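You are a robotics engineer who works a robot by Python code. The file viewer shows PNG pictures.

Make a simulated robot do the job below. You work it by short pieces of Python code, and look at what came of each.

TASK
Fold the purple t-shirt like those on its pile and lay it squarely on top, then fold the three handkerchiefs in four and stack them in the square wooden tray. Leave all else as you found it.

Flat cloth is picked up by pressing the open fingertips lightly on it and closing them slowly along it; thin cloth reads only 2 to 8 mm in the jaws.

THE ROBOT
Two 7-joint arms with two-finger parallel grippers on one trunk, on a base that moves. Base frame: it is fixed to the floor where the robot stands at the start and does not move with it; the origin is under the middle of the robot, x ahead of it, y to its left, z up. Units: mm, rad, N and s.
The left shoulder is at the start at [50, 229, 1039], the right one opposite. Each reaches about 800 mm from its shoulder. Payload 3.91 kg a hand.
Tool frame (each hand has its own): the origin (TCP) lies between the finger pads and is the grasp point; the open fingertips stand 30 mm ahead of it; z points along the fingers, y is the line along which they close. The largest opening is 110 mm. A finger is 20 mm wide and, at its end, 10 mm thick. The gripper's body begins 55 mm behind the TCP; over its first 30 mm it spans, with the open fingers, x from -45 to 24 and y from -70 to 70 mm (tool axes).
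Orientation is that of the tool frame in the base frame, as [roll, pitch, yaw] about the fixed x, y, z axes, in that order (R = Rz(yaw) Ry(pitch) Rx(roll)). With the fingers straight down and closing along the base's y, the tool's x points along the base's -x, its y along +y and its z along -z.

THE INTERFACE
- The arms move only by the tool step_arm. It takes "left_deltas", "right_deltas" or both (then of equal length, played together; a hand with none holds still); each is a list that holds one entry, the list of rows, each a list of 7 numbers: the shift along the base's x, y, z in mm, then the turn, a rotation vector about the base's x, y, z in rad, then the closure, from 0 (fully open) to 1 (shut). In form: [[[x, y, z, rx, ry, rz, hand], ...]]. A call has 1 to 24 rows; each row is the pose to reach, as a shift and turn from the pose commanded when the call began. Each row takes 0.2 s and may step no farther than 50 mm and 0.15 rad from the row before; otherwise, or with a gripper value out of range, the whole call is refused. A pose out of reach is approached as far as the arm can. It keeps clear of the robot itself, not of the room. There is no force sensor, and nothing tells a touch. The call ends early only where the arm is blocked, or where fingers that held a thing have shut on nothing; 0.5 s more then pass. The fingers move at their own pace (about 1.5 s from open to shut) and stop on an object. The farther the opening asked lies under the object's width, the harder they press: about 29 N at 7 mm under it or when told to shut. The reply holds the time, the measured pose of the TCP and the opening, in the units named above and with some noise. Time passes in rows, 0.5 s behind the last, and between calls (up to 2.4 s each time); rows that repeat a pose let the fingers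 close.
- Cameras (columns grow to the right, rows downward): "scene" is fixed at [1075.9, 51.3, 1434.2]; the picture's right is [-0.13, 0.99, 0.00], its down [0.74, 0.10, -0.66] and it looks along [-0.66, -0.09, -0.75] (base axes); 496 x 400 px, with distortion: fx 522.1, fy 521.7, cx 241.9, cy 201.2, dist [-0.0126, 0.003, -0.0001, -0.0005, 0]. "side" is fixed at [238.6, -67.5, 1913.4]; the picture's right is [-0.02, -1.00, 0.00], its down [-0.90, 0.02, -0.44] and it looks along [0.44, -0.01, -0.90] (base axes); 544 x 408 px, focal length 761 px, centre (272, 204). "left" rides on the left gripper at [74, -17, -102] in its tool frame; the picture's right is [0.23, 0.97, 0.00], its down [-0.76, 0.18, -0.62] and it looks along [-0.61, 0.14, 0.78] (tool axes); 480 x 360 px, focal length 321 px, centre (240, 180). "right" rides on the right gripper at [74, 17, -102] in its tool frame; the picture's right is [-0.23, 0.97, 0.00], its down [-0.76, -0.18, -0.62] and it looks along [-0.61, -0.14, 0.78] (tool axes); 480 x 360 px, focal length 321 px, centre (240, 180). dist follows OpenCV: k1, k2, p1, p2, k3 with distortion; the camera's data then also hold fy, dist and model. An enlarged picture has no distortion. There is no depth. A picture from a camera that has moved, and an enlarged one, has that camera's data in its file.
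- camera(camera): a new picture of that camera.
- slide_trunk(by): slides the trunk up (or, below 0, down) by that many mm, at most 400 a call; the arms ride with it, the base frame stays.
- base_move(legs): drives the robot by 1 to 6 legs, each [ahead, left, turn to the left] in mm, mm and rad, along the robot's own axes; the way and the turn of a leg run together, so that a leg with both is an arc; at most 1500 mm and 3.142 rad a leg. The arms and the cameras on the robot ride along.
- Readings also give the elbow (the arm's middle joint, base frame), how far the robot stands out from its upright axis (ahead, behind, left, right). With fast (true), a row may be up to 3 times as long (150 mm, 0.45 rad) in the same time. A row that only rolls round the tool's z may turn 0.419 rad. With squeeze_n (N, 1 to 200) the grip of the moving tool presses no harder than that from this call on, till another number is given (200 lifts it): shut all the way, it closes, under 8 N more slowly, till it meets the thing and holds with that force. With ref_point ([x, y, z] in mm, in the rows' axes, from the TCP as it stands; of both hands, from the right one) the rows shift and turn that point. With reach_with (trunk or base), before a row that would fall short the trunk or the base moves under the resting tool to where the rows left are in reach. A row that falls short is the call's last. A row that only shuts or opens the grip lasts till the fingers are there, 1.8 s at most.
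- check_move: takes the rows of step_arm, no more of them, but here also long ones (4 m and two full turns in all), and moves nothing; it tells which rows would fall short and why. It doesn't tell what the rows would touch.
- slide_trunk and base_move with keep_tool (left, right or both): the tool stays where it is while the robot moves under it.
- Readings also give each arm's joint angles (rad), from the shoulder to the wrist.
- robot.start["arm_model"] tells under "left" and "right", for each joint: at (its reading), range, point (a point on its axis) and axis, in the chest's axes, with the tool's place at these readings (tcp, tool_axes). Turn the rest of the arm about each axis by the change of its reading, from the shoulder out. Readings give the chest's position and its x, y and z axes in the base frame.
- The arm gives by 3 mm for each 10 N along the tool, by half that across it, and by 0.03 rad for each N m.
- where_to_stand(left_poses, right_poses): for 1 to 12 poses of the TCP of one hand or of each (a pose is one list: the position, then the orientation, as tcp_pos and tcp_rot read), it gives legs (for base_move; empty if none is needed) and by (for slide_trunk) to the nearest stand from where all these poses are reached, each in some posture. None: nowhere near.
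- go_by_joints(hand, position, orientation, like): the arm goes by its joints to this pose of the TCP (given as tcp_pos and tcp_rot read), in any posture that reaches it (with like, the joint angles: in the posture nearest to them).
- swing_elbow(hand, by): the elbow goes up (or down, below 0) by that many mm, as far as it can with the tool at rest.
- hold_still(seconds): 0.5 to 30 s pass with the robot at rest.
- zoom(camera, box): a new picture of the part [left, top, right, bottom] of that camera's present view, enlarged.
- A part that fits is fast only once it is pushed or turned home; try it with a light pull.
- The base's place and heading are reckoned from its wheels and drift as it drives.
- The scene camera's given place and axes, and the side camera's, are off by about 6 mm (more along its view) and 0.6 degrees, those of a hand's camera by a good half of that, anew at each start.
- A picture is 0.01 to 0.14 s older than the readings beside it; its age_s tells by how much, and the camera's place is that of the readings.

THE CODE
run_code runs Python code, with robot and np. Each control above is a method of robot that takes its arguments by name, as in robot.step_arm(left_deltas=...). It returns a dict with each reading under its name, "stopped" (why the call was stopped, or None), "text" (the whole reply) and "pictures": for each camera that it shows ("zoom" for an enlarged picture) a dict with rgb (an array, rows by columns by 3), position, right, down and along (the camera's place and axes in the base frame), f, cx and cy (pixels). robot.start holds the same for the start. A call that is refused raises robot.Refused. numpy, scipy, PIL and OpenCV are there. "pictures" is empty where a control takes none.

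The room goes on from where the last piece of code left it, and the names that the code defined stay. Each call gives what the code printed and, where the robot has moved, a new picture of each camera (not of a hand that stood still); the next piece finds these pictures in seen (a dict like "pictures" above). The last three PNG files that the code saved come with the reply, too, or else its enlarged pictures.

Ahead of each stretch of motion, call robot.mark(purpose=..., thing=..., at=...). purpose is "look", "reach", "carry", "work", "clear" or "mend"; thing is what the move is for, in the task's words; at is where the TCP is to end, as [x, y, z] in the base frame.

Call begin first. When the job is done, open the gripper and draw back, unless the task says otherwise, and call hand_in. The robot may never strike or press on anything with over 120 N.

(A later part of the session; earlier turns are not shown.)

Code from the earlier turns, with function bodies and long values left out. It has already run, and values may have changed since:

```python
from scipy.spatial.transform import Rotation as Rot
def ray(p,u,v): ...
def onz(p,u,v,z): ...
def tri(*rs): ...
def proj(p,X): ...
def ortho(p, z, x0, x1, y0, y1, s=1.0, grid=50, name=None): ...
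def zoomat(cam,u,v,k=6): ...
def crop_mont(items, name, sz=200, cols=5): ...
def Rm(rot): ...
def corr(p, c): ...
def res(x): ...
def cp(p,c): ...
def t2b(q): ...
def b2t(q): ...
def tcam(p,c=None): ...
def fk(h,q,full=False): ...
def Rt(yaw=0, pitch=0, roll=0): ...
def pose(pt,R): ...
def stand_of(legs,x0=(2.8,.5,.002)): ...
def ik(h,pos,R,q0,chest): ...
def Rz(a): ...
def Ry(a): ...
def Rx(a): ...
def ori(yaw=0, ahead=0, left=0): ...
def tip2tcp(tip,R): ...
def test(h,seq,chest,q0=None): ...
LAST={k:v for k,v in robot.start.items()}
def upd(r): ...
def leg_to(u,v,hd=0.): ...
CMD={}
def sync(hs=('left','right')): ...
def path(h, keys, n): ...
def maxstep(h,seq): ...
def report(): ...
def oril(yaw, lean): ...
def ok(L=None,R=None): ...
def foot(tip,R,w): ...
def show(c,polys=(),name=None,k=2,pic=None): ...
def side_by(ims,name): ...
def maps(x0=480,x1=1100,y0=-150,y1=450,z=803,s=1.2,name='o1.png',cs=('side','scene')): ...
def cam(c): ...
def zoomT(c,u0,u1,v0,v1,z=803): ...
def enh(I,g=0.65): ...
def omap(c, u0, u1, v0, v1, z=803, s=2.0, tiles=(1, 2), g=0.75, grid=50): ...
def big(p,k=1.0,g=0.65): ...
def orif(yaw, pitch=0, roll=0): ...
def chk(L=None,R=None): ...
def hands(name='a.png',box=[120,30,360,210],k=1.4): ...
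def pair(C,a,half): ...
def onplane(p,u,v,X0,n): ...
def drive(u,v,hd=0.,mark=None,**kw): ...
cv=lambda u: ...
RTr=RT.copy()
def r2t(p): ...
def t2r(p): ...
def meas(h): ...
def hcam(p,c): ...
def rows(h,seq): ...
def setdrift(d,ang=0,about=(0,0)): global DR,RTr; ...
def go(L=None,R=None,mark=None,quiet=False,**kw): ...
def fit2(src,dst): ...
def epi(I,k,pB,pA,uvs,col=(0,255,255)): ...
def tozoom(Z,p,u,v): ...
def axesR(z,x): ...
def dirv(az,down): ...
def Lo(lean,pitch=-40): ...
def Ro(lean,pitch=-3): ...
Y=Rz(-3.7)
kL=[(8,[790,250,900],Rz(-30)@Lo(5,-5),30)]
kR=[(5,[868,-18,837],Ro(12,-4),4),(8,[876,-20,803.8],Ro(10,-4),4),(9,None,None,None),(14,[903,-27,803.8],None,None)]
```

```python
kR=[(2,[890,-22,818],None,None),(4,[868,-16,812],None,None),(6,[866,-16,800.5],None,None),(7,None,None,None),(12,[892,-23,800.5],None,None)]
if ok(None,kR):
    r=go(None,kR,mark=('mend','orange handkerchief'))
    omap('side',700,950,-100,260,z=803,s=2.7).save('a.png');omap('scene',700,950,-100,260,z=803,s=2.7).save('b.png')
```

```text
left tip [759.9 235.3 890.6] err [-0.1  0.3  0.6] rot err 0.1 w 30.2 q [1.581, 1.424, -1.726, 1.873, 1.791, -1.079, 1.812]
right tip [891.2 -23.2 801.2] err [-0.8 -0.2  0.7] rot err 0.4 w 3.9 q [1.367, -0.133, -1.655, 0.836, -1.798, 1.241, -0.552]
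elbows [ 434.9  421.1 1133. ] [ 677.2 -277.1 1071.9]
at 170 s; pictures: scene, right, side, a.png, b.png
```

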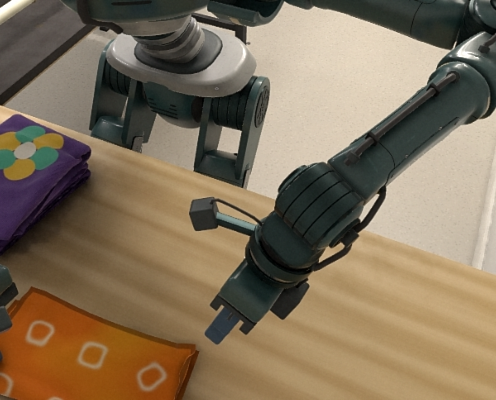

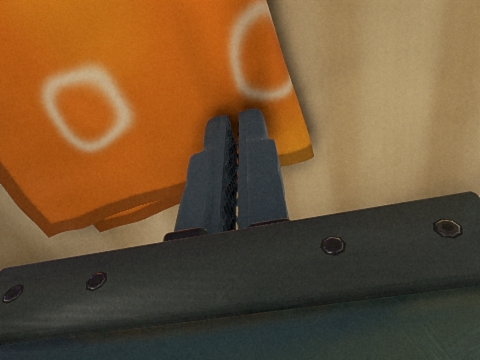

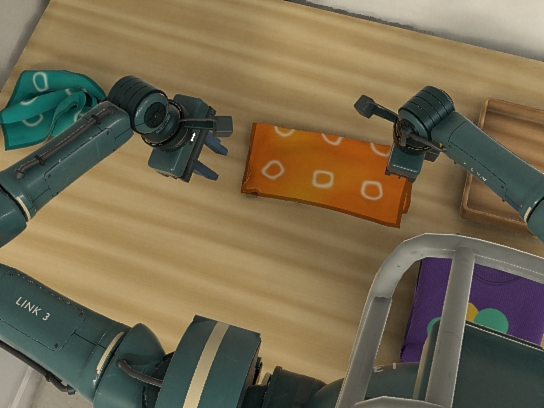

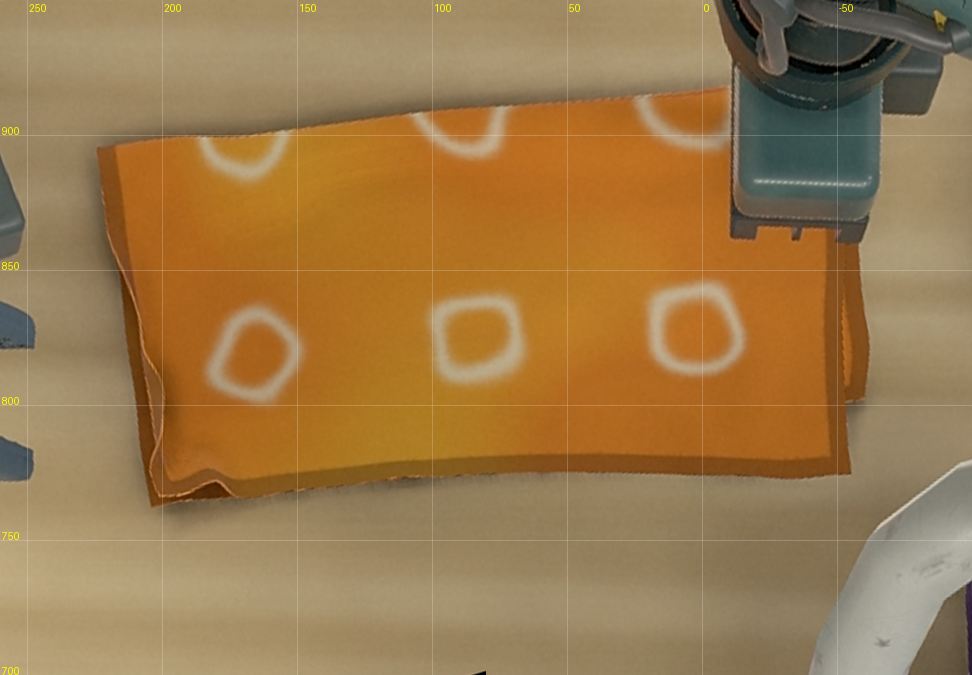

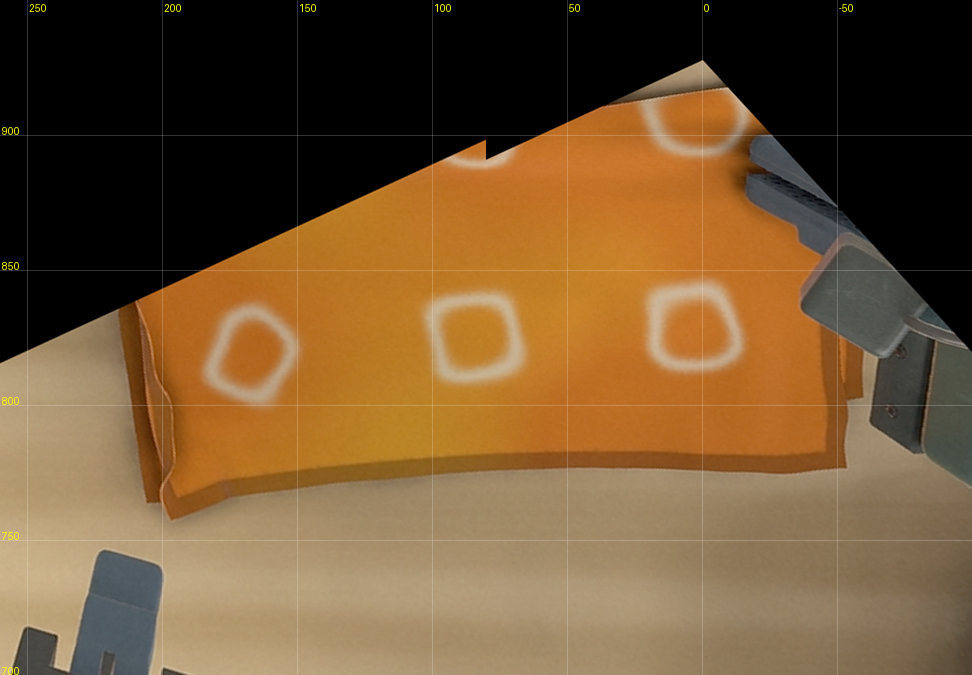

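```python
zs=zoomT('side',745,850,165,235);zc=zoomT('scene',745,850,165,235);zl=zoomT('left',745,850,165,235)
side_by([big(zs,1.4,.9),big(zc,1.45,.9)],'a.png');big(zl,1.8,.8).save('b.png')
Zs=hcam(zs,'side');Zc=hcam(zc,'scene');Zl=hcam(zl,'left')
```

```text
at 170 s; pictures: a.png, b.png
```

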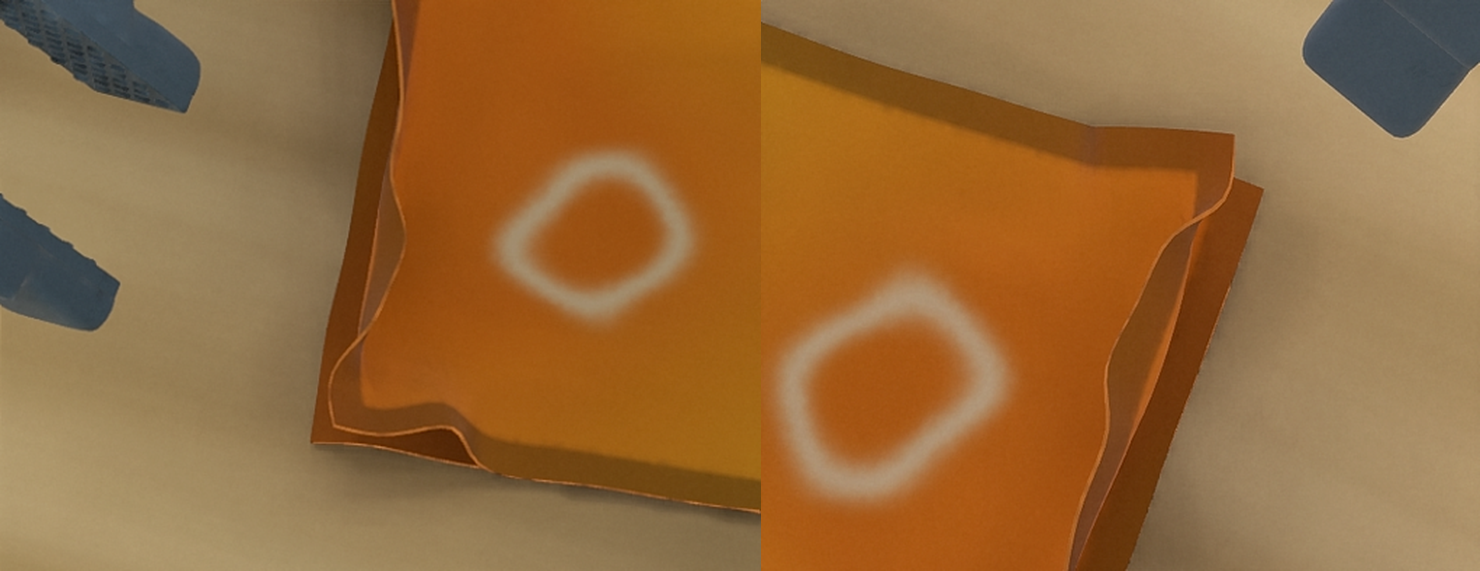

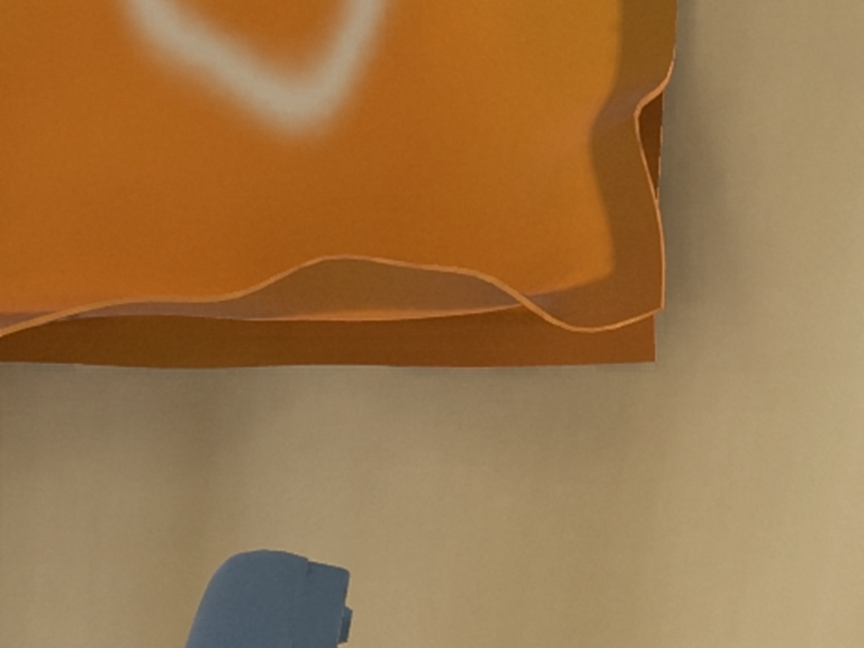

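```python
gL=np.array([895,86.,800]);gR=np.array([803,76.,800]);RL=orif(-174,8,0);RR=orif(-174,-24,0)
kL=[(12,[860,215,905],orif(-12,5,0),36),(24,[905,120,885],orif(-112,8,0),36),(32,gL+[2,0,45],RL,36)]
kR=[(3,[885,-22,850],None,20),(14,[790,40,880],Ry(-22)@orif(-150,0,0),36),(22,gR+[-6,0,55],RR,36),(32,gR+[-2,0,45],RR,36)]
if ok(kL,kR):
    r=go(kL,kR,mark=('reach','orange handkerchief'))
    omap('side',700,950,-100,260,z=803,s=2.7).save('a.png')
    side_by([enh(show('left',foot(gL+[0,0,3],RL,36),k=1.6,pic=cam('left')),.8),enh(show('right',foot(gR+[0,0,6],RR,36),k=1.6,pic=cam('right')),.8)],'b.png')
    side_by([enh(ortho(hcam(cam(c),c),803,730,950,-90,250,2.2,grid=25),.8) for c in('left','right')],'c.png')
```

```text
NOT OK {'left': (np.float64(11.8), 0.145), 'right': (np.float64(20.3), 0.096)} left hand would fall short: row 12, 13, 14, 15, 16 (row 12: the arm would meet the other arm; short by 4.0 mm and 1.449 rad; another posture of the arm reaches the last pose; with reach_with the robot looks for a place from which the rows are in reach)
at 170 s; pictures: scene, side
```

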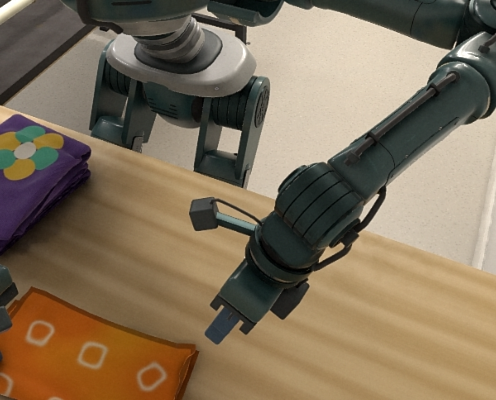

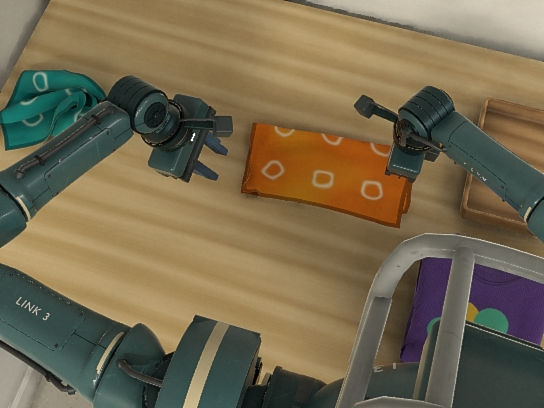

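```python
kL=[(12,[840,245,905],orif(-12,5,0),36),(24,[895,215,890],orif(-112,8,0),36),(32,gL+[4,50,55],RL,36),(35,gL+[2,0,45],RL,36)]
kR=[(3,[885,-22,850],None,20),(14,[790,20,880],Ry(-22)@orif(-150,0,0),36),(24,gR+[-8,-20,55],RR,36),(35,gR+[-2,0,45],RR,36)]
if ok(kL,kR):
    r=go(kL,kR,mark=('reach','orange handkerchief'))
    omap('side',700,950,-100,260,z=803,s=2.7).save('a.png')
    side_by([enh(show('left',foot(gL+[0,0,3],RL,36),k=1.6,pic=cam('left')),.8),enh(show('right',foot(gR+[0,0,6],RR,36),k=1.6,pic=cam('right')),.8)],'b.png')
    omap('scene',700,950,-100,260,z=803,s=2.7).save('c.png')
```

```text
NOT OK {'left': (np.float64(18.6), 0.145), 'right': (np.float64(20.3), 0.096)} left hand would fall short: row 12, 13, 14, 15 (row 12: joint 6, 7 at its end (1 is at the shoulder); short by 2.0 mm and 1.449 rad; another posture of the arm reaches the last pose; with reach_with the robot looks for a place from which the rows are in reach)
right hand would fall short: row 13 (row 13: the arm would meet the other arm; short by 3.0 mm and 0.017 rad; another posture of the arm reaches the last pose; with reach_with the robot looks for a place from which the rows are in reach)
at 170 s; pictures: scene, side
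```

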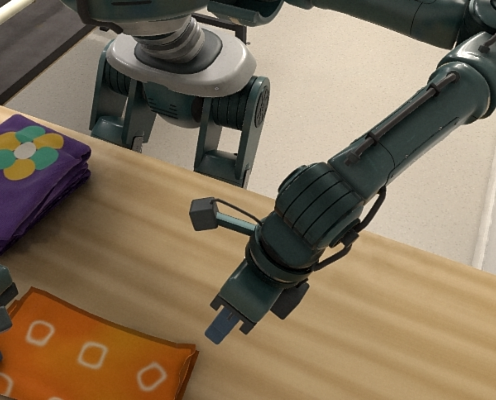

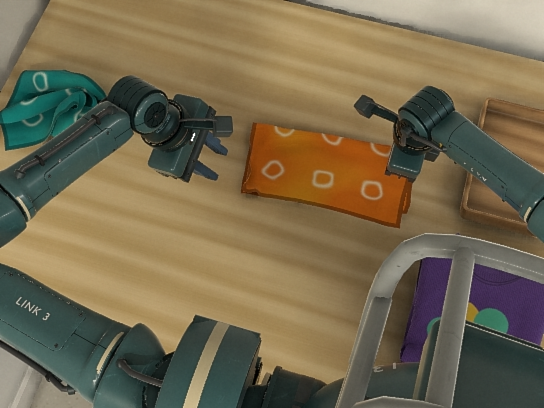

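```python
def rows(h,seq):
    t0,R0,w0=CMD[h];p0=tip2tcp(t0,R0);out=[];prev=np.zeros(3)
    for t,R,w in seq:
        rv=Rot.from_matrix(R@R0.T).as_rotvec();a=np.linalg.norm(rv)
        if a>1e-6:
            alt=rv/a*(a-2*np.pi)
            if np.linalg.norm(alt-prev)<np.linalg.norm(rv-prev): rv=alt
        prev=rv
        out.append([*map(float,RTr@(tip2tcp(t,R)-p0)),*map(float,RTr@rv),float(np.clip(1-w/110,0,1))])
    return out
def viewgrasp(sp):
    side_by([enh(show(c,foot(t,R,w),k=1.6,pic=cam(c)),.8) for c,t,R,w in sp],'b.png')
kL=[(12,[840,235,905],orif(-12,5,0),36),(24,[895,185,890],orif(-112,8,0),36),(33,gL+[2,0,45],RL,36)]
kR=[(3,[885,-22,850],None,20),(14,[790,10,880],Ry(-22)@orif(-150,0,0),36),(24,gR+[-8,-25,55],RR,36),(33,gR+[-2,0,45],RR,36)]
if ok(kL,kR):
    r=go(kL,kR,mark=('reach','orange handkerchief'))
    omap('side',700,950,-100,260,z=803,s=2.7).save('a.png')
    viewgrasp([('left',gL+[0,0,3],RL,36),('right',gR+[0,0,6],RR,36)])
    omap('scene',700,950,-100,260,z=803,s=2.7).save('c.png')
```

```text
left tip [896.9  86.6 845.4] err [-0.1  0.6  0.4] rot err 0.1 w 36.1 q [1.494, 0.407, -1.696, 0.958, 1.688, -1.517, -2.506]
right tip [800.8  76.9 845. ] err [-0.2  0.9  0. ] rot err 0.2 w 36.4 q [1.349, -0.293, -1.623, 1.15, -2.187, 1.415, 1.414]
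elbows [ 664.   224.7 1113. ] [ 662.1 -229.4 1072. ]
at 177 s; pictures: scene, right, left, side, a.png, b.png, c.png
```

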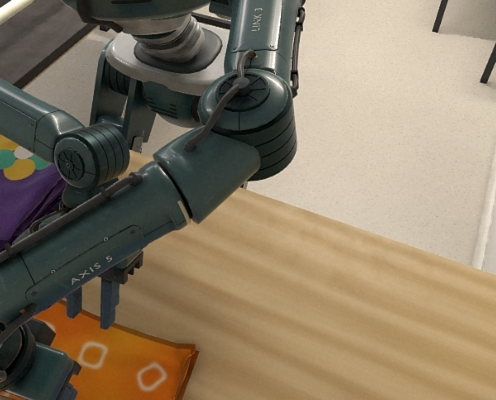

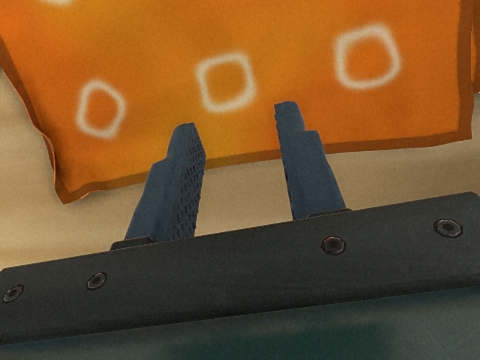

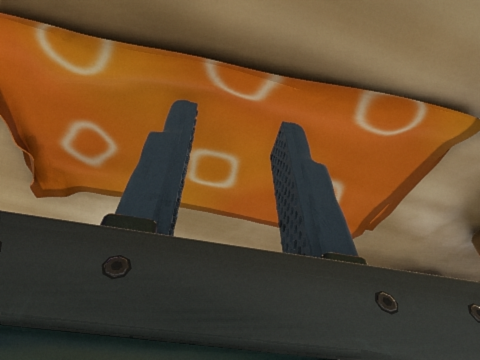

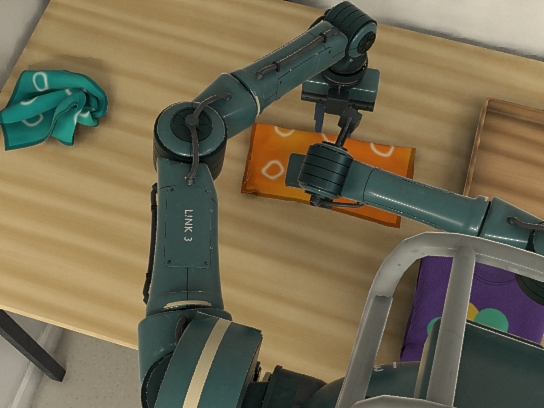

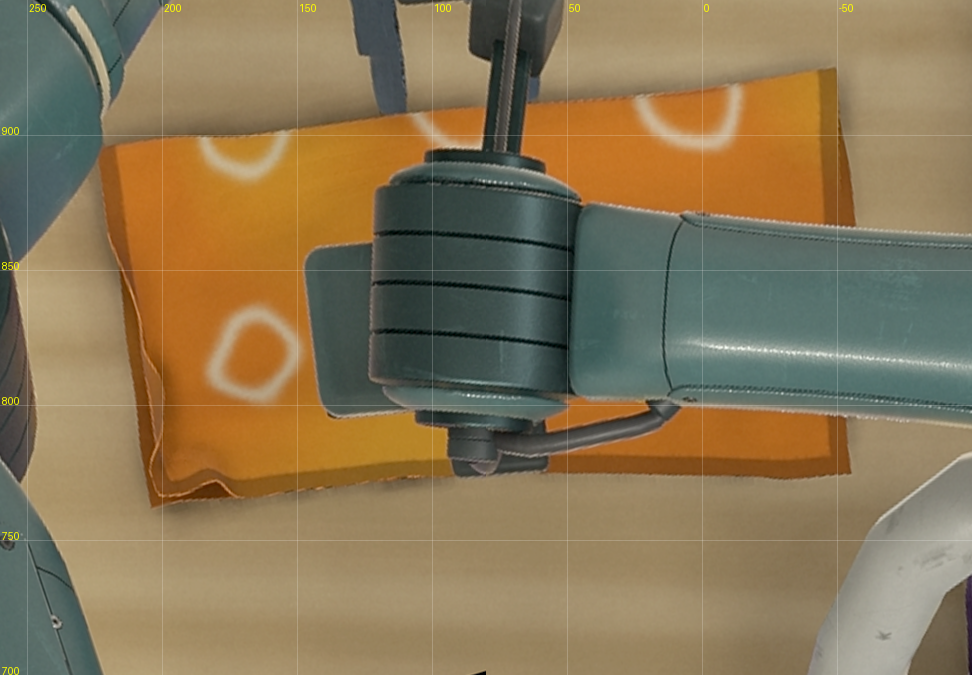

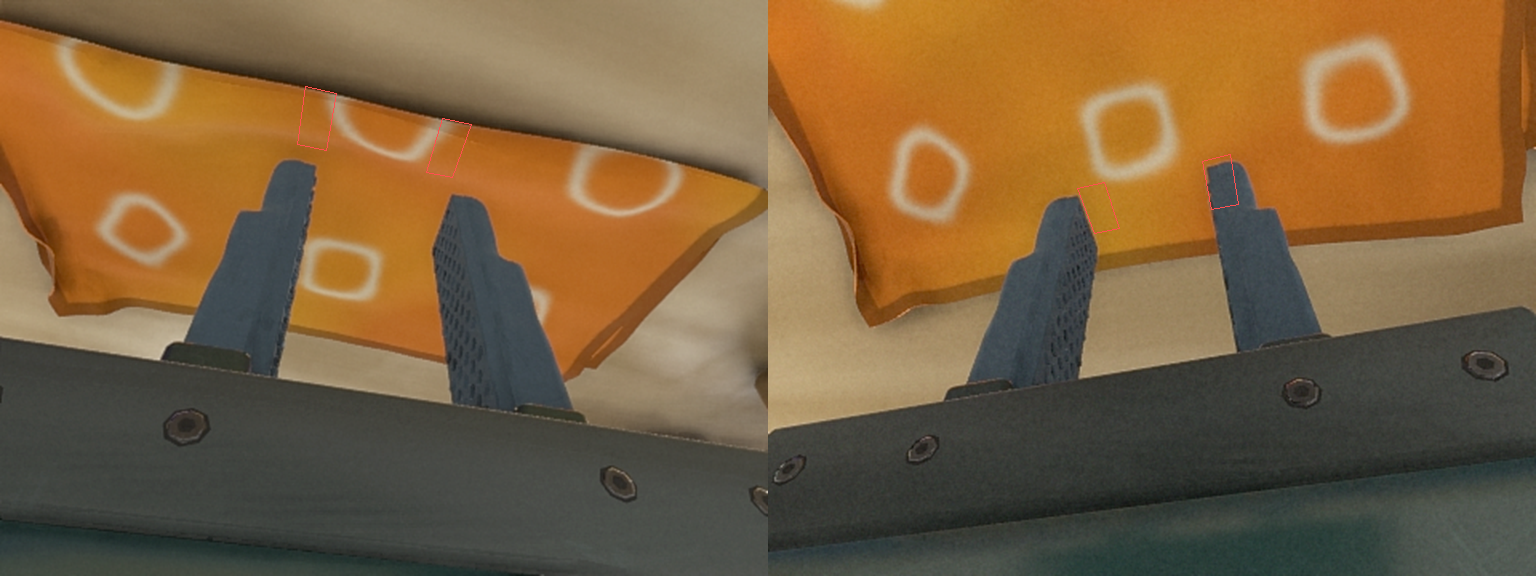

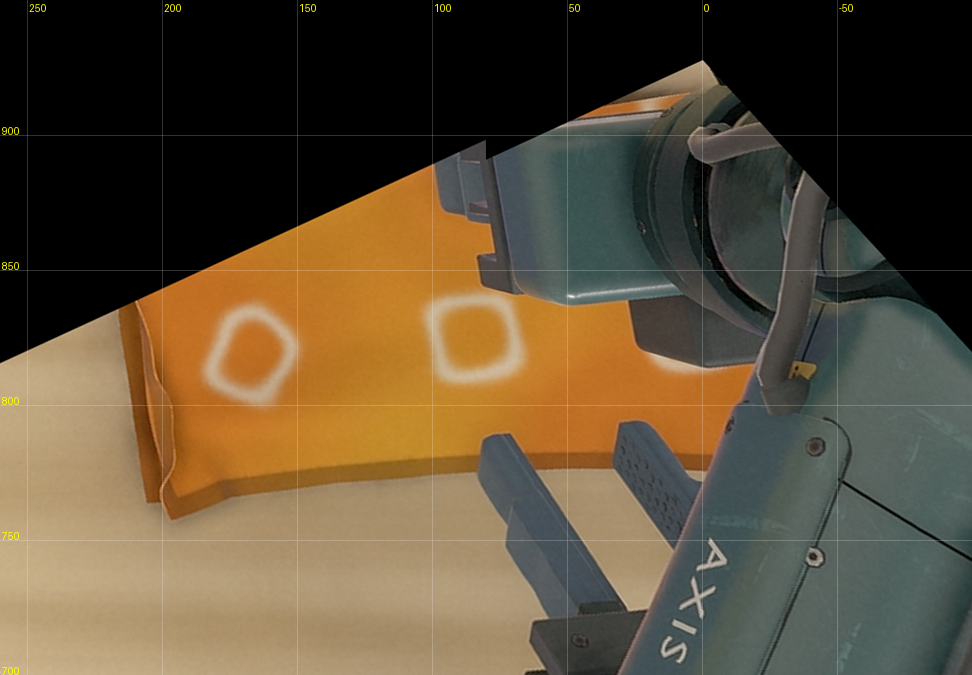

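```python
Lt=hcam(cam('left'),'left');Rr=hcam(cam('right'),'right')
a=onz(Rr,(1130-768)/1.6,132/1.6,802.5);b=onz(Lt,341/1.6,269/1.6,802.5);c=onz(Lt,385/1.6,112/1.6,808);print(a,b,c,onz(Rr,(1523-768)/1.6,221/1.6,801))
oR=np.array([825,84.5,0])-a;oL=np.array([825,84.5,0])-b;oR[2]=oL[2]=0;print(oR,oL)
gL=np.array([894,85.5,800])-np.array([0,91-c[1],0])-[np.clip(oL[0],-2,2),0,0];gR=np.array([804,76,800.])-oR;print(gL,gR)
kL=[(4,gL+[0,0,1],None,36)];kR=[(4,gR+[0,0,0.3],None,36)]
if ok(kL,kR): r=go(kL,kR,mark=('reach','orange handkerchief'))
```

```text
[826.8  84.5 802.5] [827.4  82.3 802.5] [905.6  88.9 808. ] [781. -53. 801.]
[-1.8  0.   0. ] [-2.4  2.2  0. ]
[896.   83.4 800. ] [805.8  76.  800. ]
left tip [895.3  83.7 803.5] err [-0.7  0.3  2.5] rot err 0.4 w 35.6 q [1.415, 0.382, -1.695, 0.916, 1.653, -1.449, -2.522]
right tip [806.3  76.2 803.1] err [0.4 0.2 2.8] rot err 0.5 w 36.4 q [1.278, -0.311, -1.681, 1.068, -2.232, 1.332, 1.403]
elbows [ 663.  218. 1090.] [ 654.7 -223.2 1052.1]
at 179 s; pictures: scene, right, left, side
```

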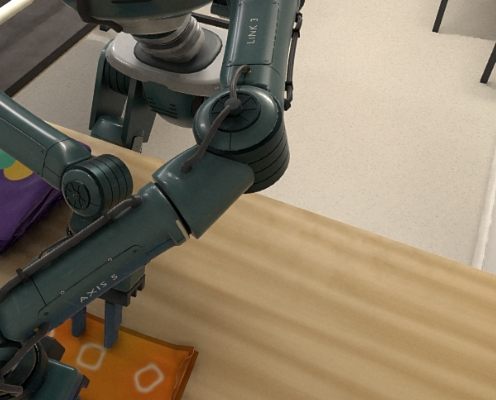

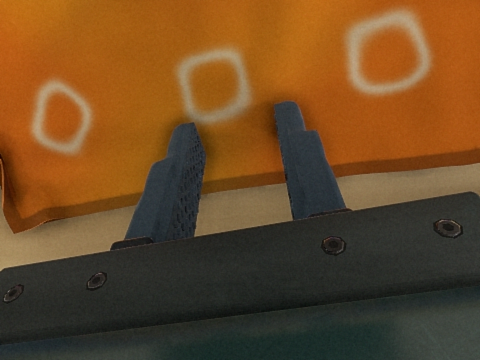

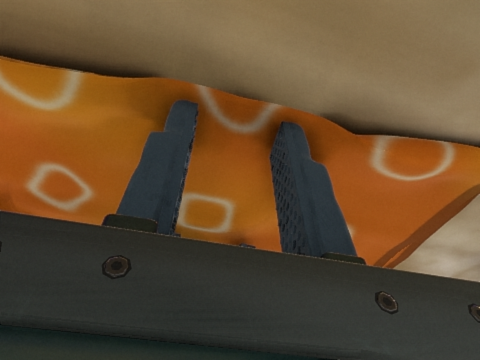

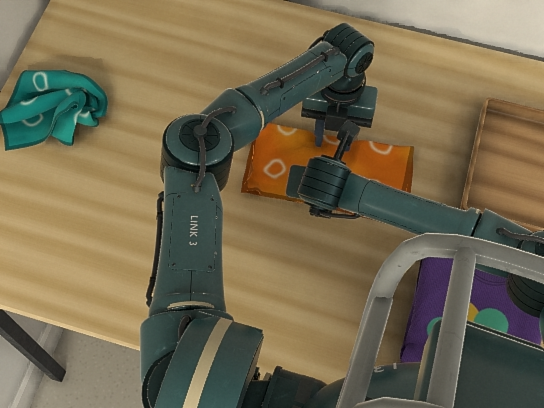

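```python
r=go([(6,None,None,0),(8,None,None,0)],[(6,None,None,0),(8,None,None,0)],mark=('work','orange handkerchief'))
hands('a.png')
tL,tR=CMD['left'][0].copy(),CMD['right'][0].copy();C0=(tL+tR)/2;HALF=np.linalg.norm((tL-tR)[:2])/2+0.5;a0=np.degrees(np.arctan2(*(tL-tR)[[1,0]]));print(C0,HALF,a0)
def both(keys,pl=8,pr=-24):
    kL=[];kR=[]
    for n,C,a,le in keys:
        l,r_=pair(C,a,HALF);kL.append((n,l,Ry(-le)@orif(a-180,pl,0),None));kR.append((n,r_,Ry(-le)@orif(a-180,pr,0),None))
    return kL,kR
kL,kR=both([(4,C0+[0,0,70],a0,0),(8,C0+[0,-8,160],a0+3,0),(15,[880,-60,985],48,10),(23,[960,-215,985],90,28),(24,[963,-220,985],90,28)])
if min(LAST['left_width'],LAST['right_width'])>1.5 and ok(kL,kR):
    r=go(kL,kR,mark=('carry','orange handkerchief'))
```

```text
left tip [895.6  83.8 803.5] err [-0.4  0.4  2.5] rot err 0.3 w 2.6 q [1.417, 0.38, -1.695, 0.918, 1.646, -1.449, -2.52]
right tip [806.3  76.2 803.1] err [0.5 0.2 2.8] rot err 0.5 w 8.1 q [1.278, -0.314, -1.682, 1.065, -2.231, 1.333, 1.4]
elbows [ 663.3  217.1 1089.8] [ 654.5 -222.5 1052.2]
[850.9  79.7 800.6] 45.728666641016595 4.688071539760539
left tip [ 962.5 -175.6  985.6] err [-0.5 -1.3  0.6] rot err 0.3 w 2.6 q [1.737, -0.012, -1.71, 1.011, 1.438, -1.157, -0.531]
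right tip [ 963.  -264.9  985. ] err [ 0.   0.8 -0. ] rot err 0.3 w 2.1 q [1.478, 0.724, -1.339, 1.415, -1.618, 1.096, -0.998]
elbows [ 680.3   97.5 1183.2] [ 627.4 -528.9 1116.8]
at 187 s; pictures: scene, right, left, side, a.png
```

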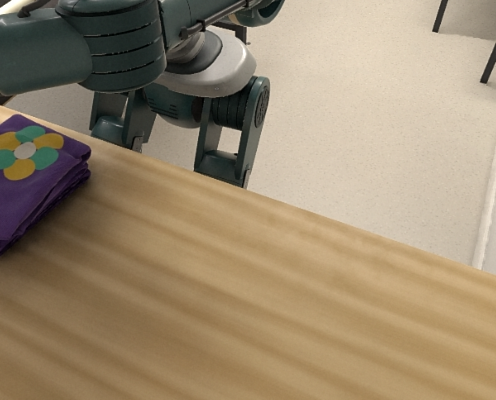

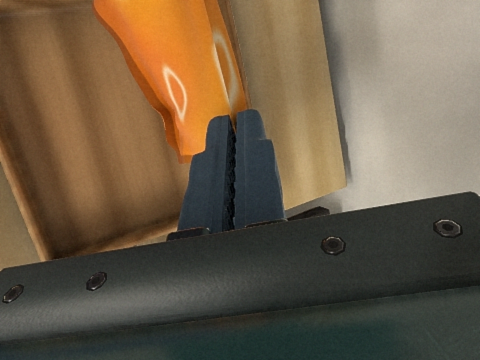

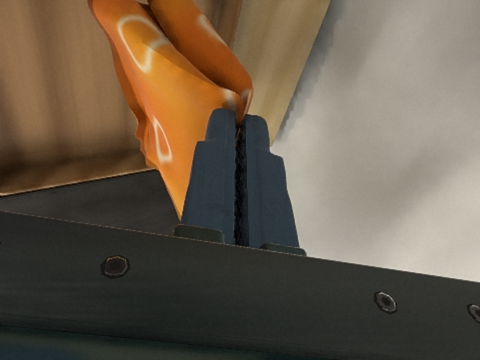

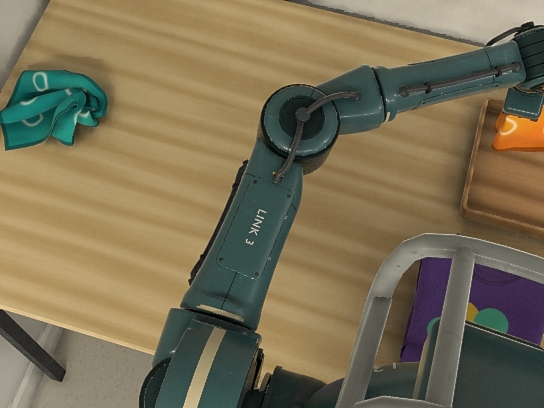

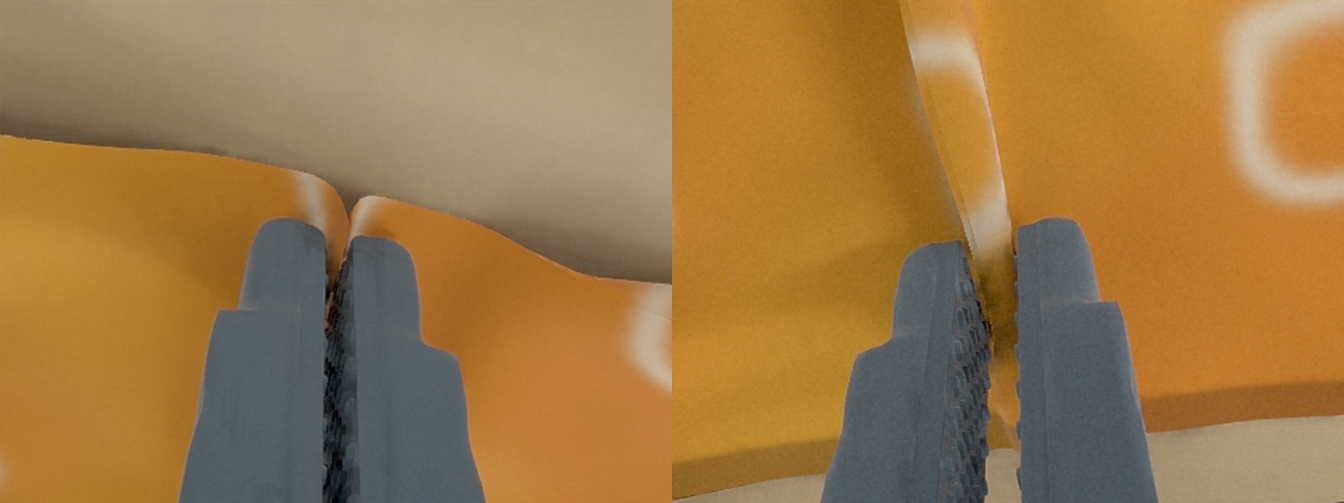

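```python
hands('a.png',box=[60,0,330,240],k=1.6)
big(robot.zoom(camera='side',box=[460,70,544,170])['pictures']['zoom'],1.5,.9).save('b.png')
side_by([enh(ortho(hcam(cam(c),c),835,780,1100,-400,-100,2.2,grid=25),.7) for c in('left','right')],'c.png')
```

```text
at 188 s; pictures: a.png, b.png, c.png
```

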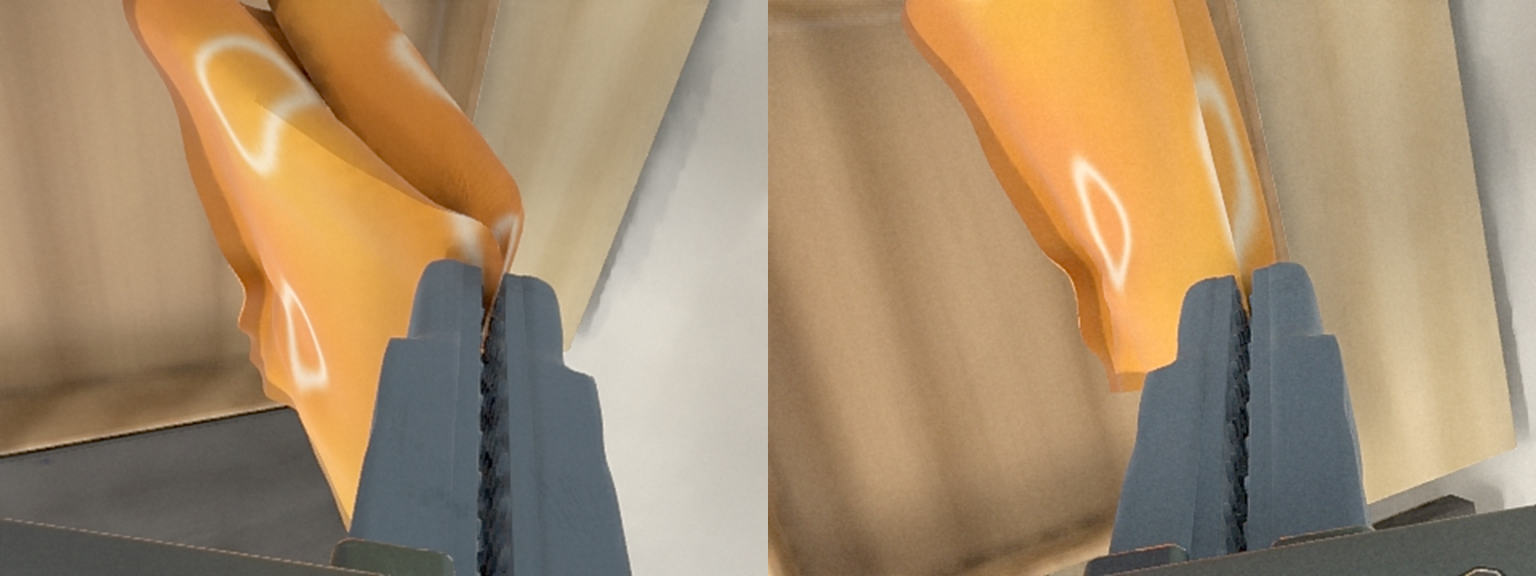

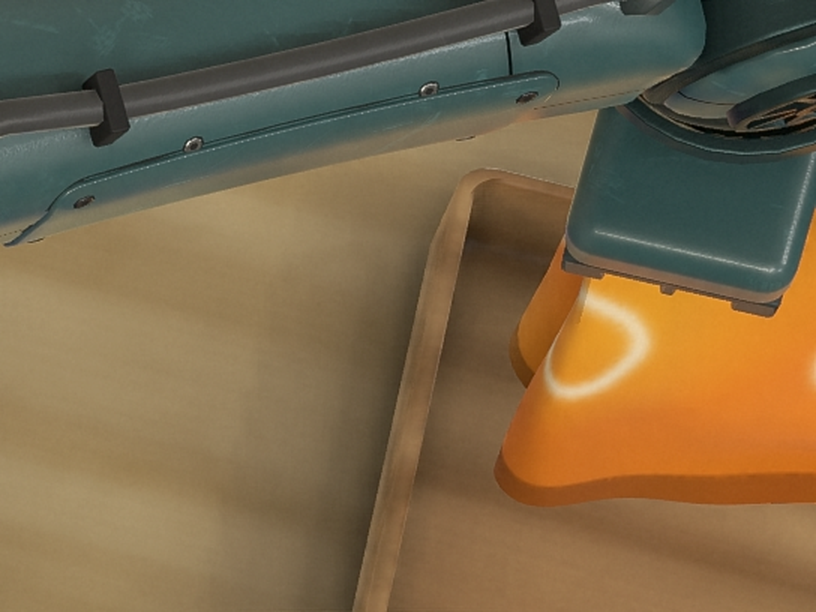

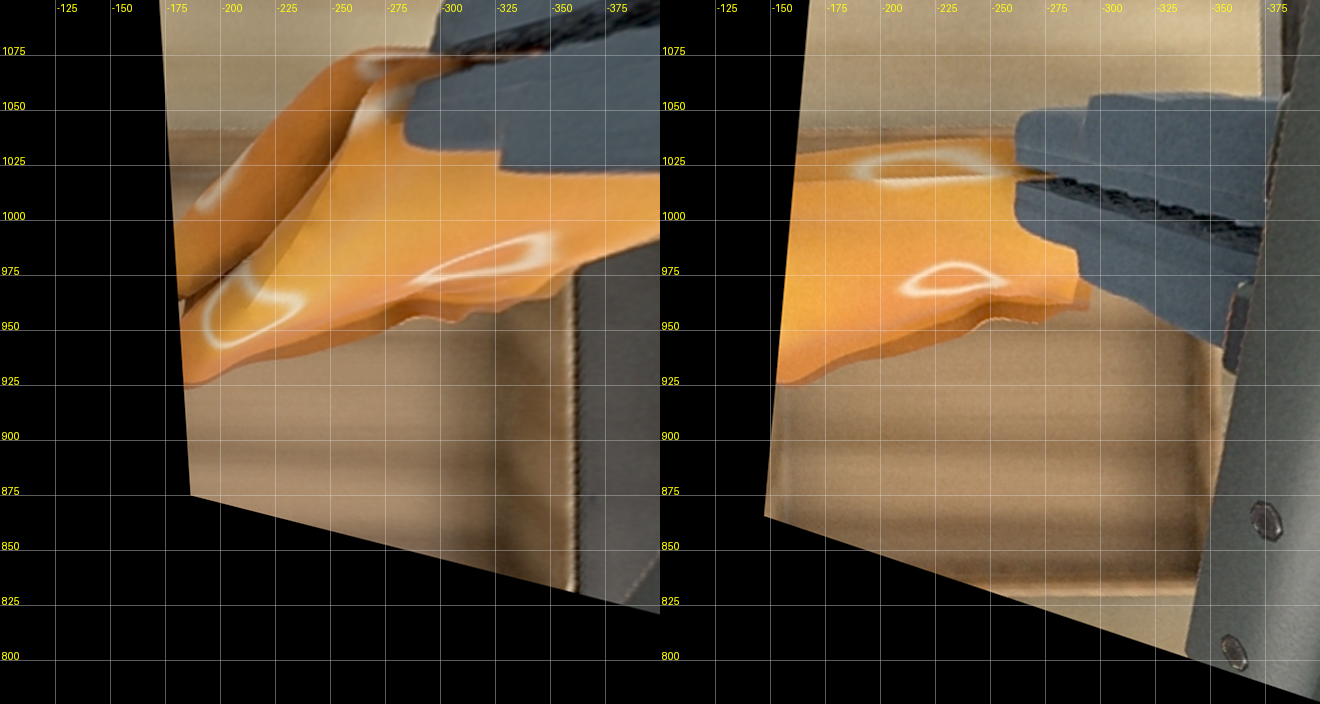

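```python
vc=-242
kL,kR=both([(4,[1038,vc,968],90,40),(6,[1034,vc,935],90,40),(8,[1015,vc,915],90,38),(12,[965,vc,880],90,31),(16,[915,vc,845],90,24),(19,[884,vc,818],90,18)],pl=11)
if ok(kL,kR):
    r=go(kL,kR,mark=('carry','orange handkerchief'))
    hands('a.png',box=[100,0,480,285],k=1.6)
    omap('side',800,1080,-300,-110,z=810,s=2.7,tiles=(1,1),grid=25).save('b.png')
```

```text
left tip [ 883.7 -197.5  819.6] err [-0.3 -1.2  1.6] rot err 0.3 w 2.6 q [1.492, -0.002, -1.85, 1.166, 1.358, -0.986, -0.333]
right tip [ 884.8 -287.3  818.9] err [0.8 0.4 0.9] rot err 0.3 w 2.1 q [1.189, 0.853, -1.429, 1.56, -1.669, 0.916, -0.977]
elbows [ 682.3  101.2 1108.8] [ 586.8 -559.2 1060.1]
at 193 s; pictures: scene, right, left, side, a.png, b.png
```

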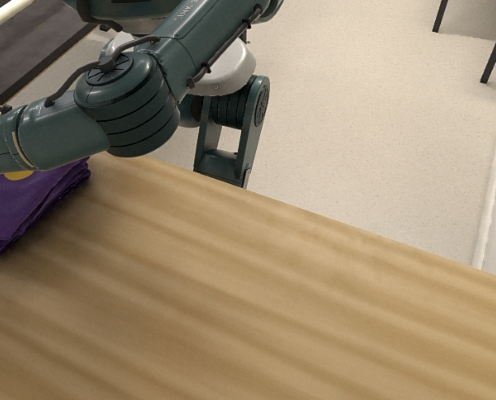

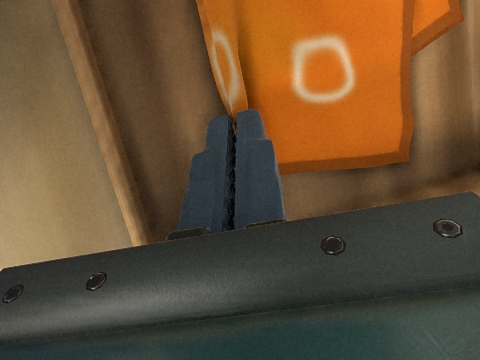

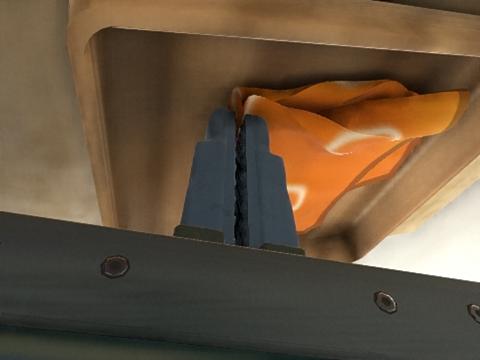

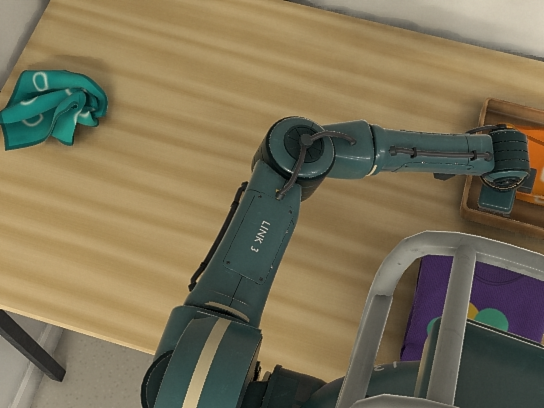

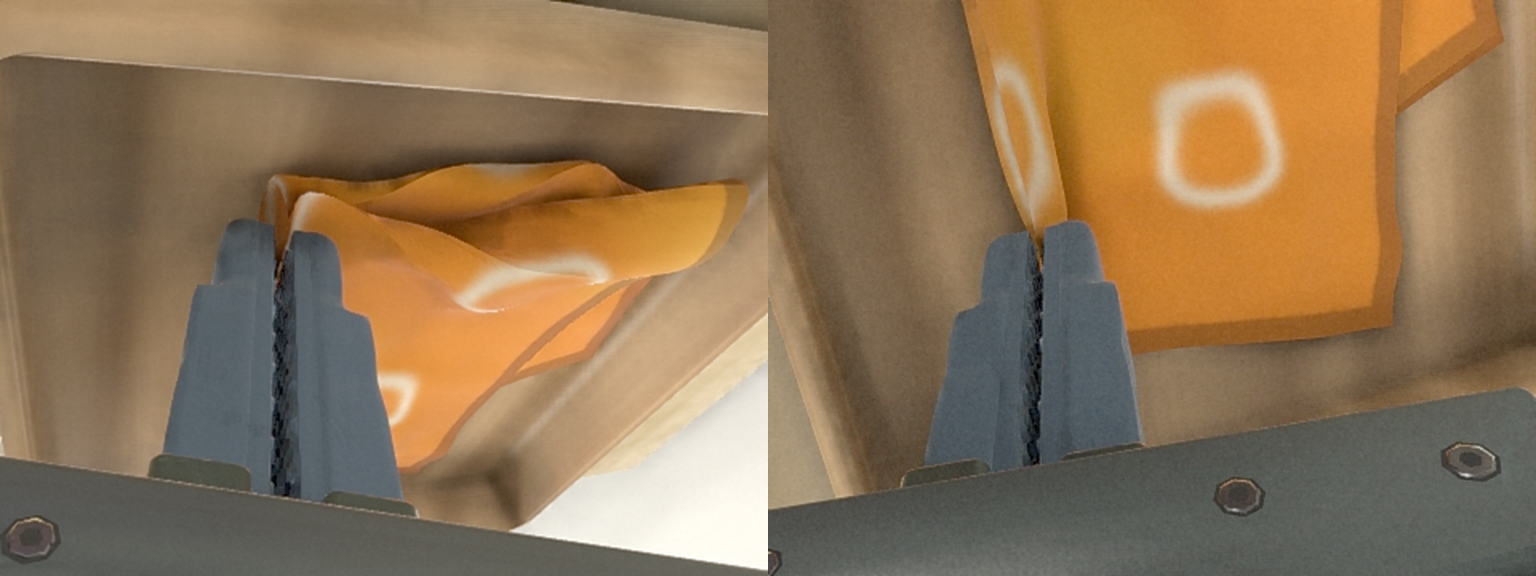

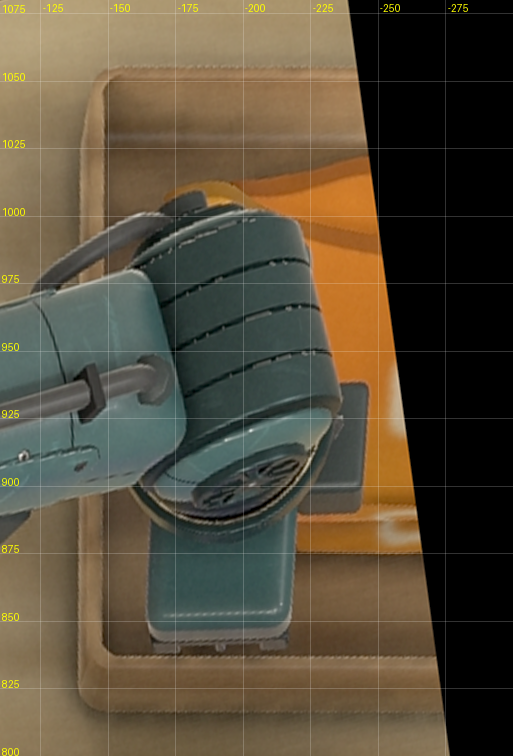

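```python
kL=[(2,None,None,20),(6,[865,-150,905],Ry(-15)@orif(-90,14,0),30),(14,[800,130,960],orif(-60,10,0),30),(22,[740,290,960],orif(-10,5,0),30)]
kR=[(5,None,None,None),(9,[890,-270,930],Ry(-18)@orif(-90,-28,0),None),(15,[850,-170,1120],Ry(-15)@orif(-95,-36,0),None),(22,[760,20,1195],Ry(-10)@orif(-100,-42,0),None),(23,None,None,None)]
if ok(kL,kR):
    r=go(kL,kR,mark=('mend','orange handkerchief','right'))
```

```text
left tip [739.2 290.8 960.6] err [-0.8  0.8  0.6] rot err 0.2 w 30.7 q [1.827, 1.375, -1.721, 1.881, 1.623, -1.569, 0.321]
right tip [ 760.    20.7 1195.1] err [0.  0.7 0.1] rot err 0.3 w 2.1 q [1.864, 0.257, -1.22, 1.634, -1.454, 1.21, 0.038]
elbows [ 447.3  418.  1153.9] [ 670.1 -398.4 1231.2]
at 198 s; pictures: scene, right, left, side
```

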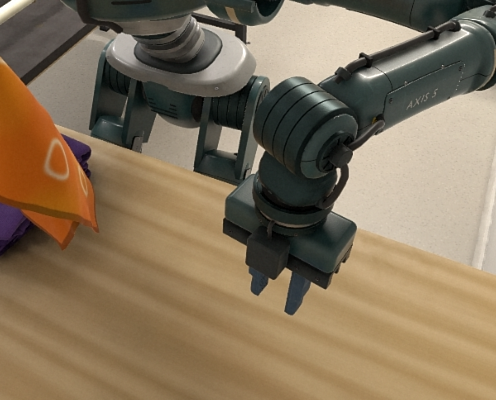

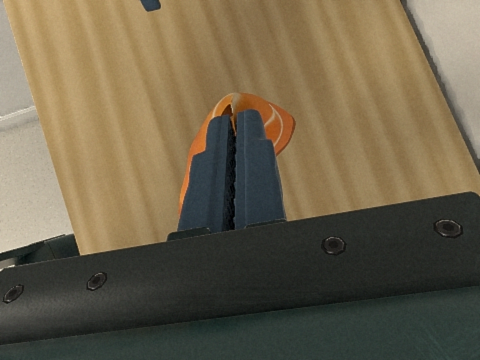

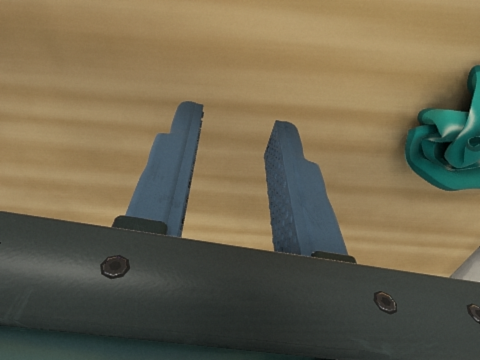

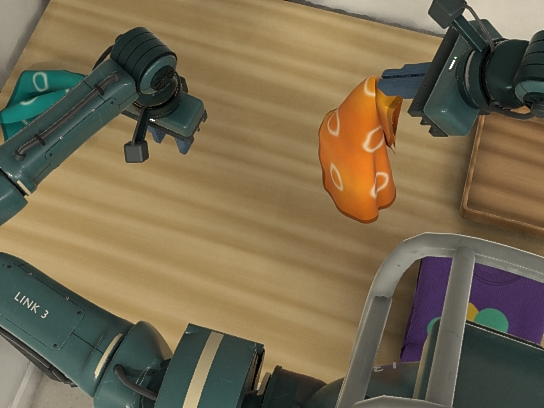

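```python
zs=robot.zoom(camera='side',box=[300,65,420,235])['pictures']['zoom'];zc=robot.zoom(camera='scene',box=[0,50,130,270])['pictures']['zoom']
Zs=hcam(zs,'side');Zc=hcam(zc,'scene')
side_by([big(zs,1.7,.9),big(zc,1.76,.8)],'a.png')
big(robot.zoom(camera='right',box=[160,70,320,230])['pictures']['zoom'],1.5,.8).save('b.png')
```

```text
at 200 s; pictures: a.png, b.png
```

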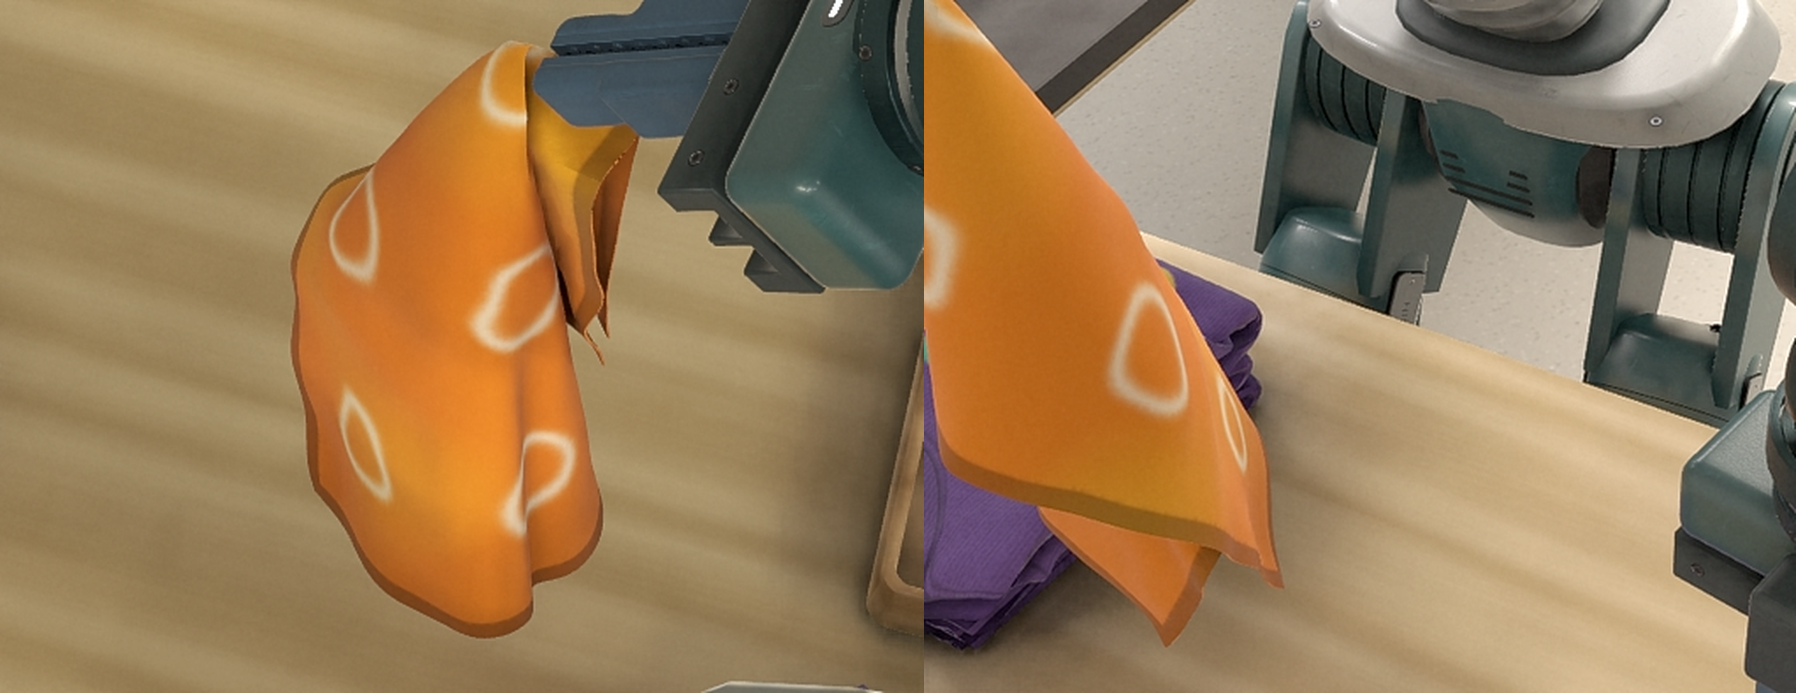

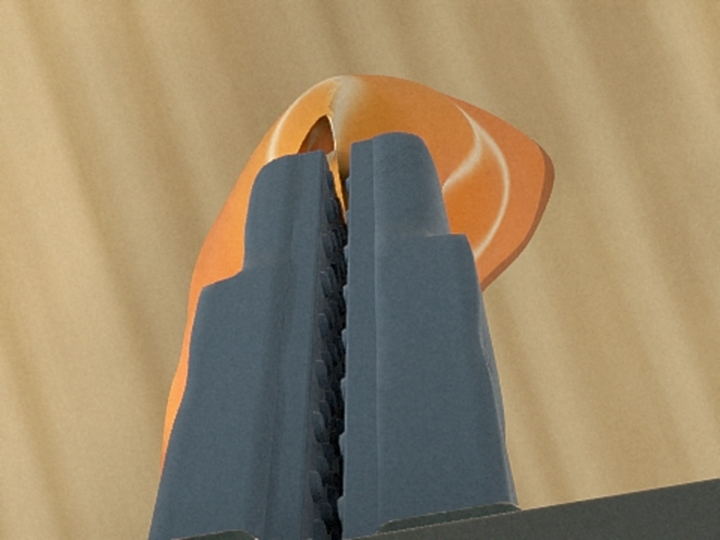

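```python
report()
import inspect
```

```text
left tip [739.2 290.8 960.6] err [-0.8  0.8  0.6] rot err 0.2 w 30.7 q [1.827, 1.375, -1.721, 1.881, 1.623, -1.569, 0.321]
right tip [ 760.    20.7 1195.1] err [0.  0.7 0.1] rot err 0.3 w 2.1 q [1.864, 0.257, -1.22, 1.634, -1.454, 1.21, 0.038]
at 200 s; pictures: none, as the robot has not moved
```

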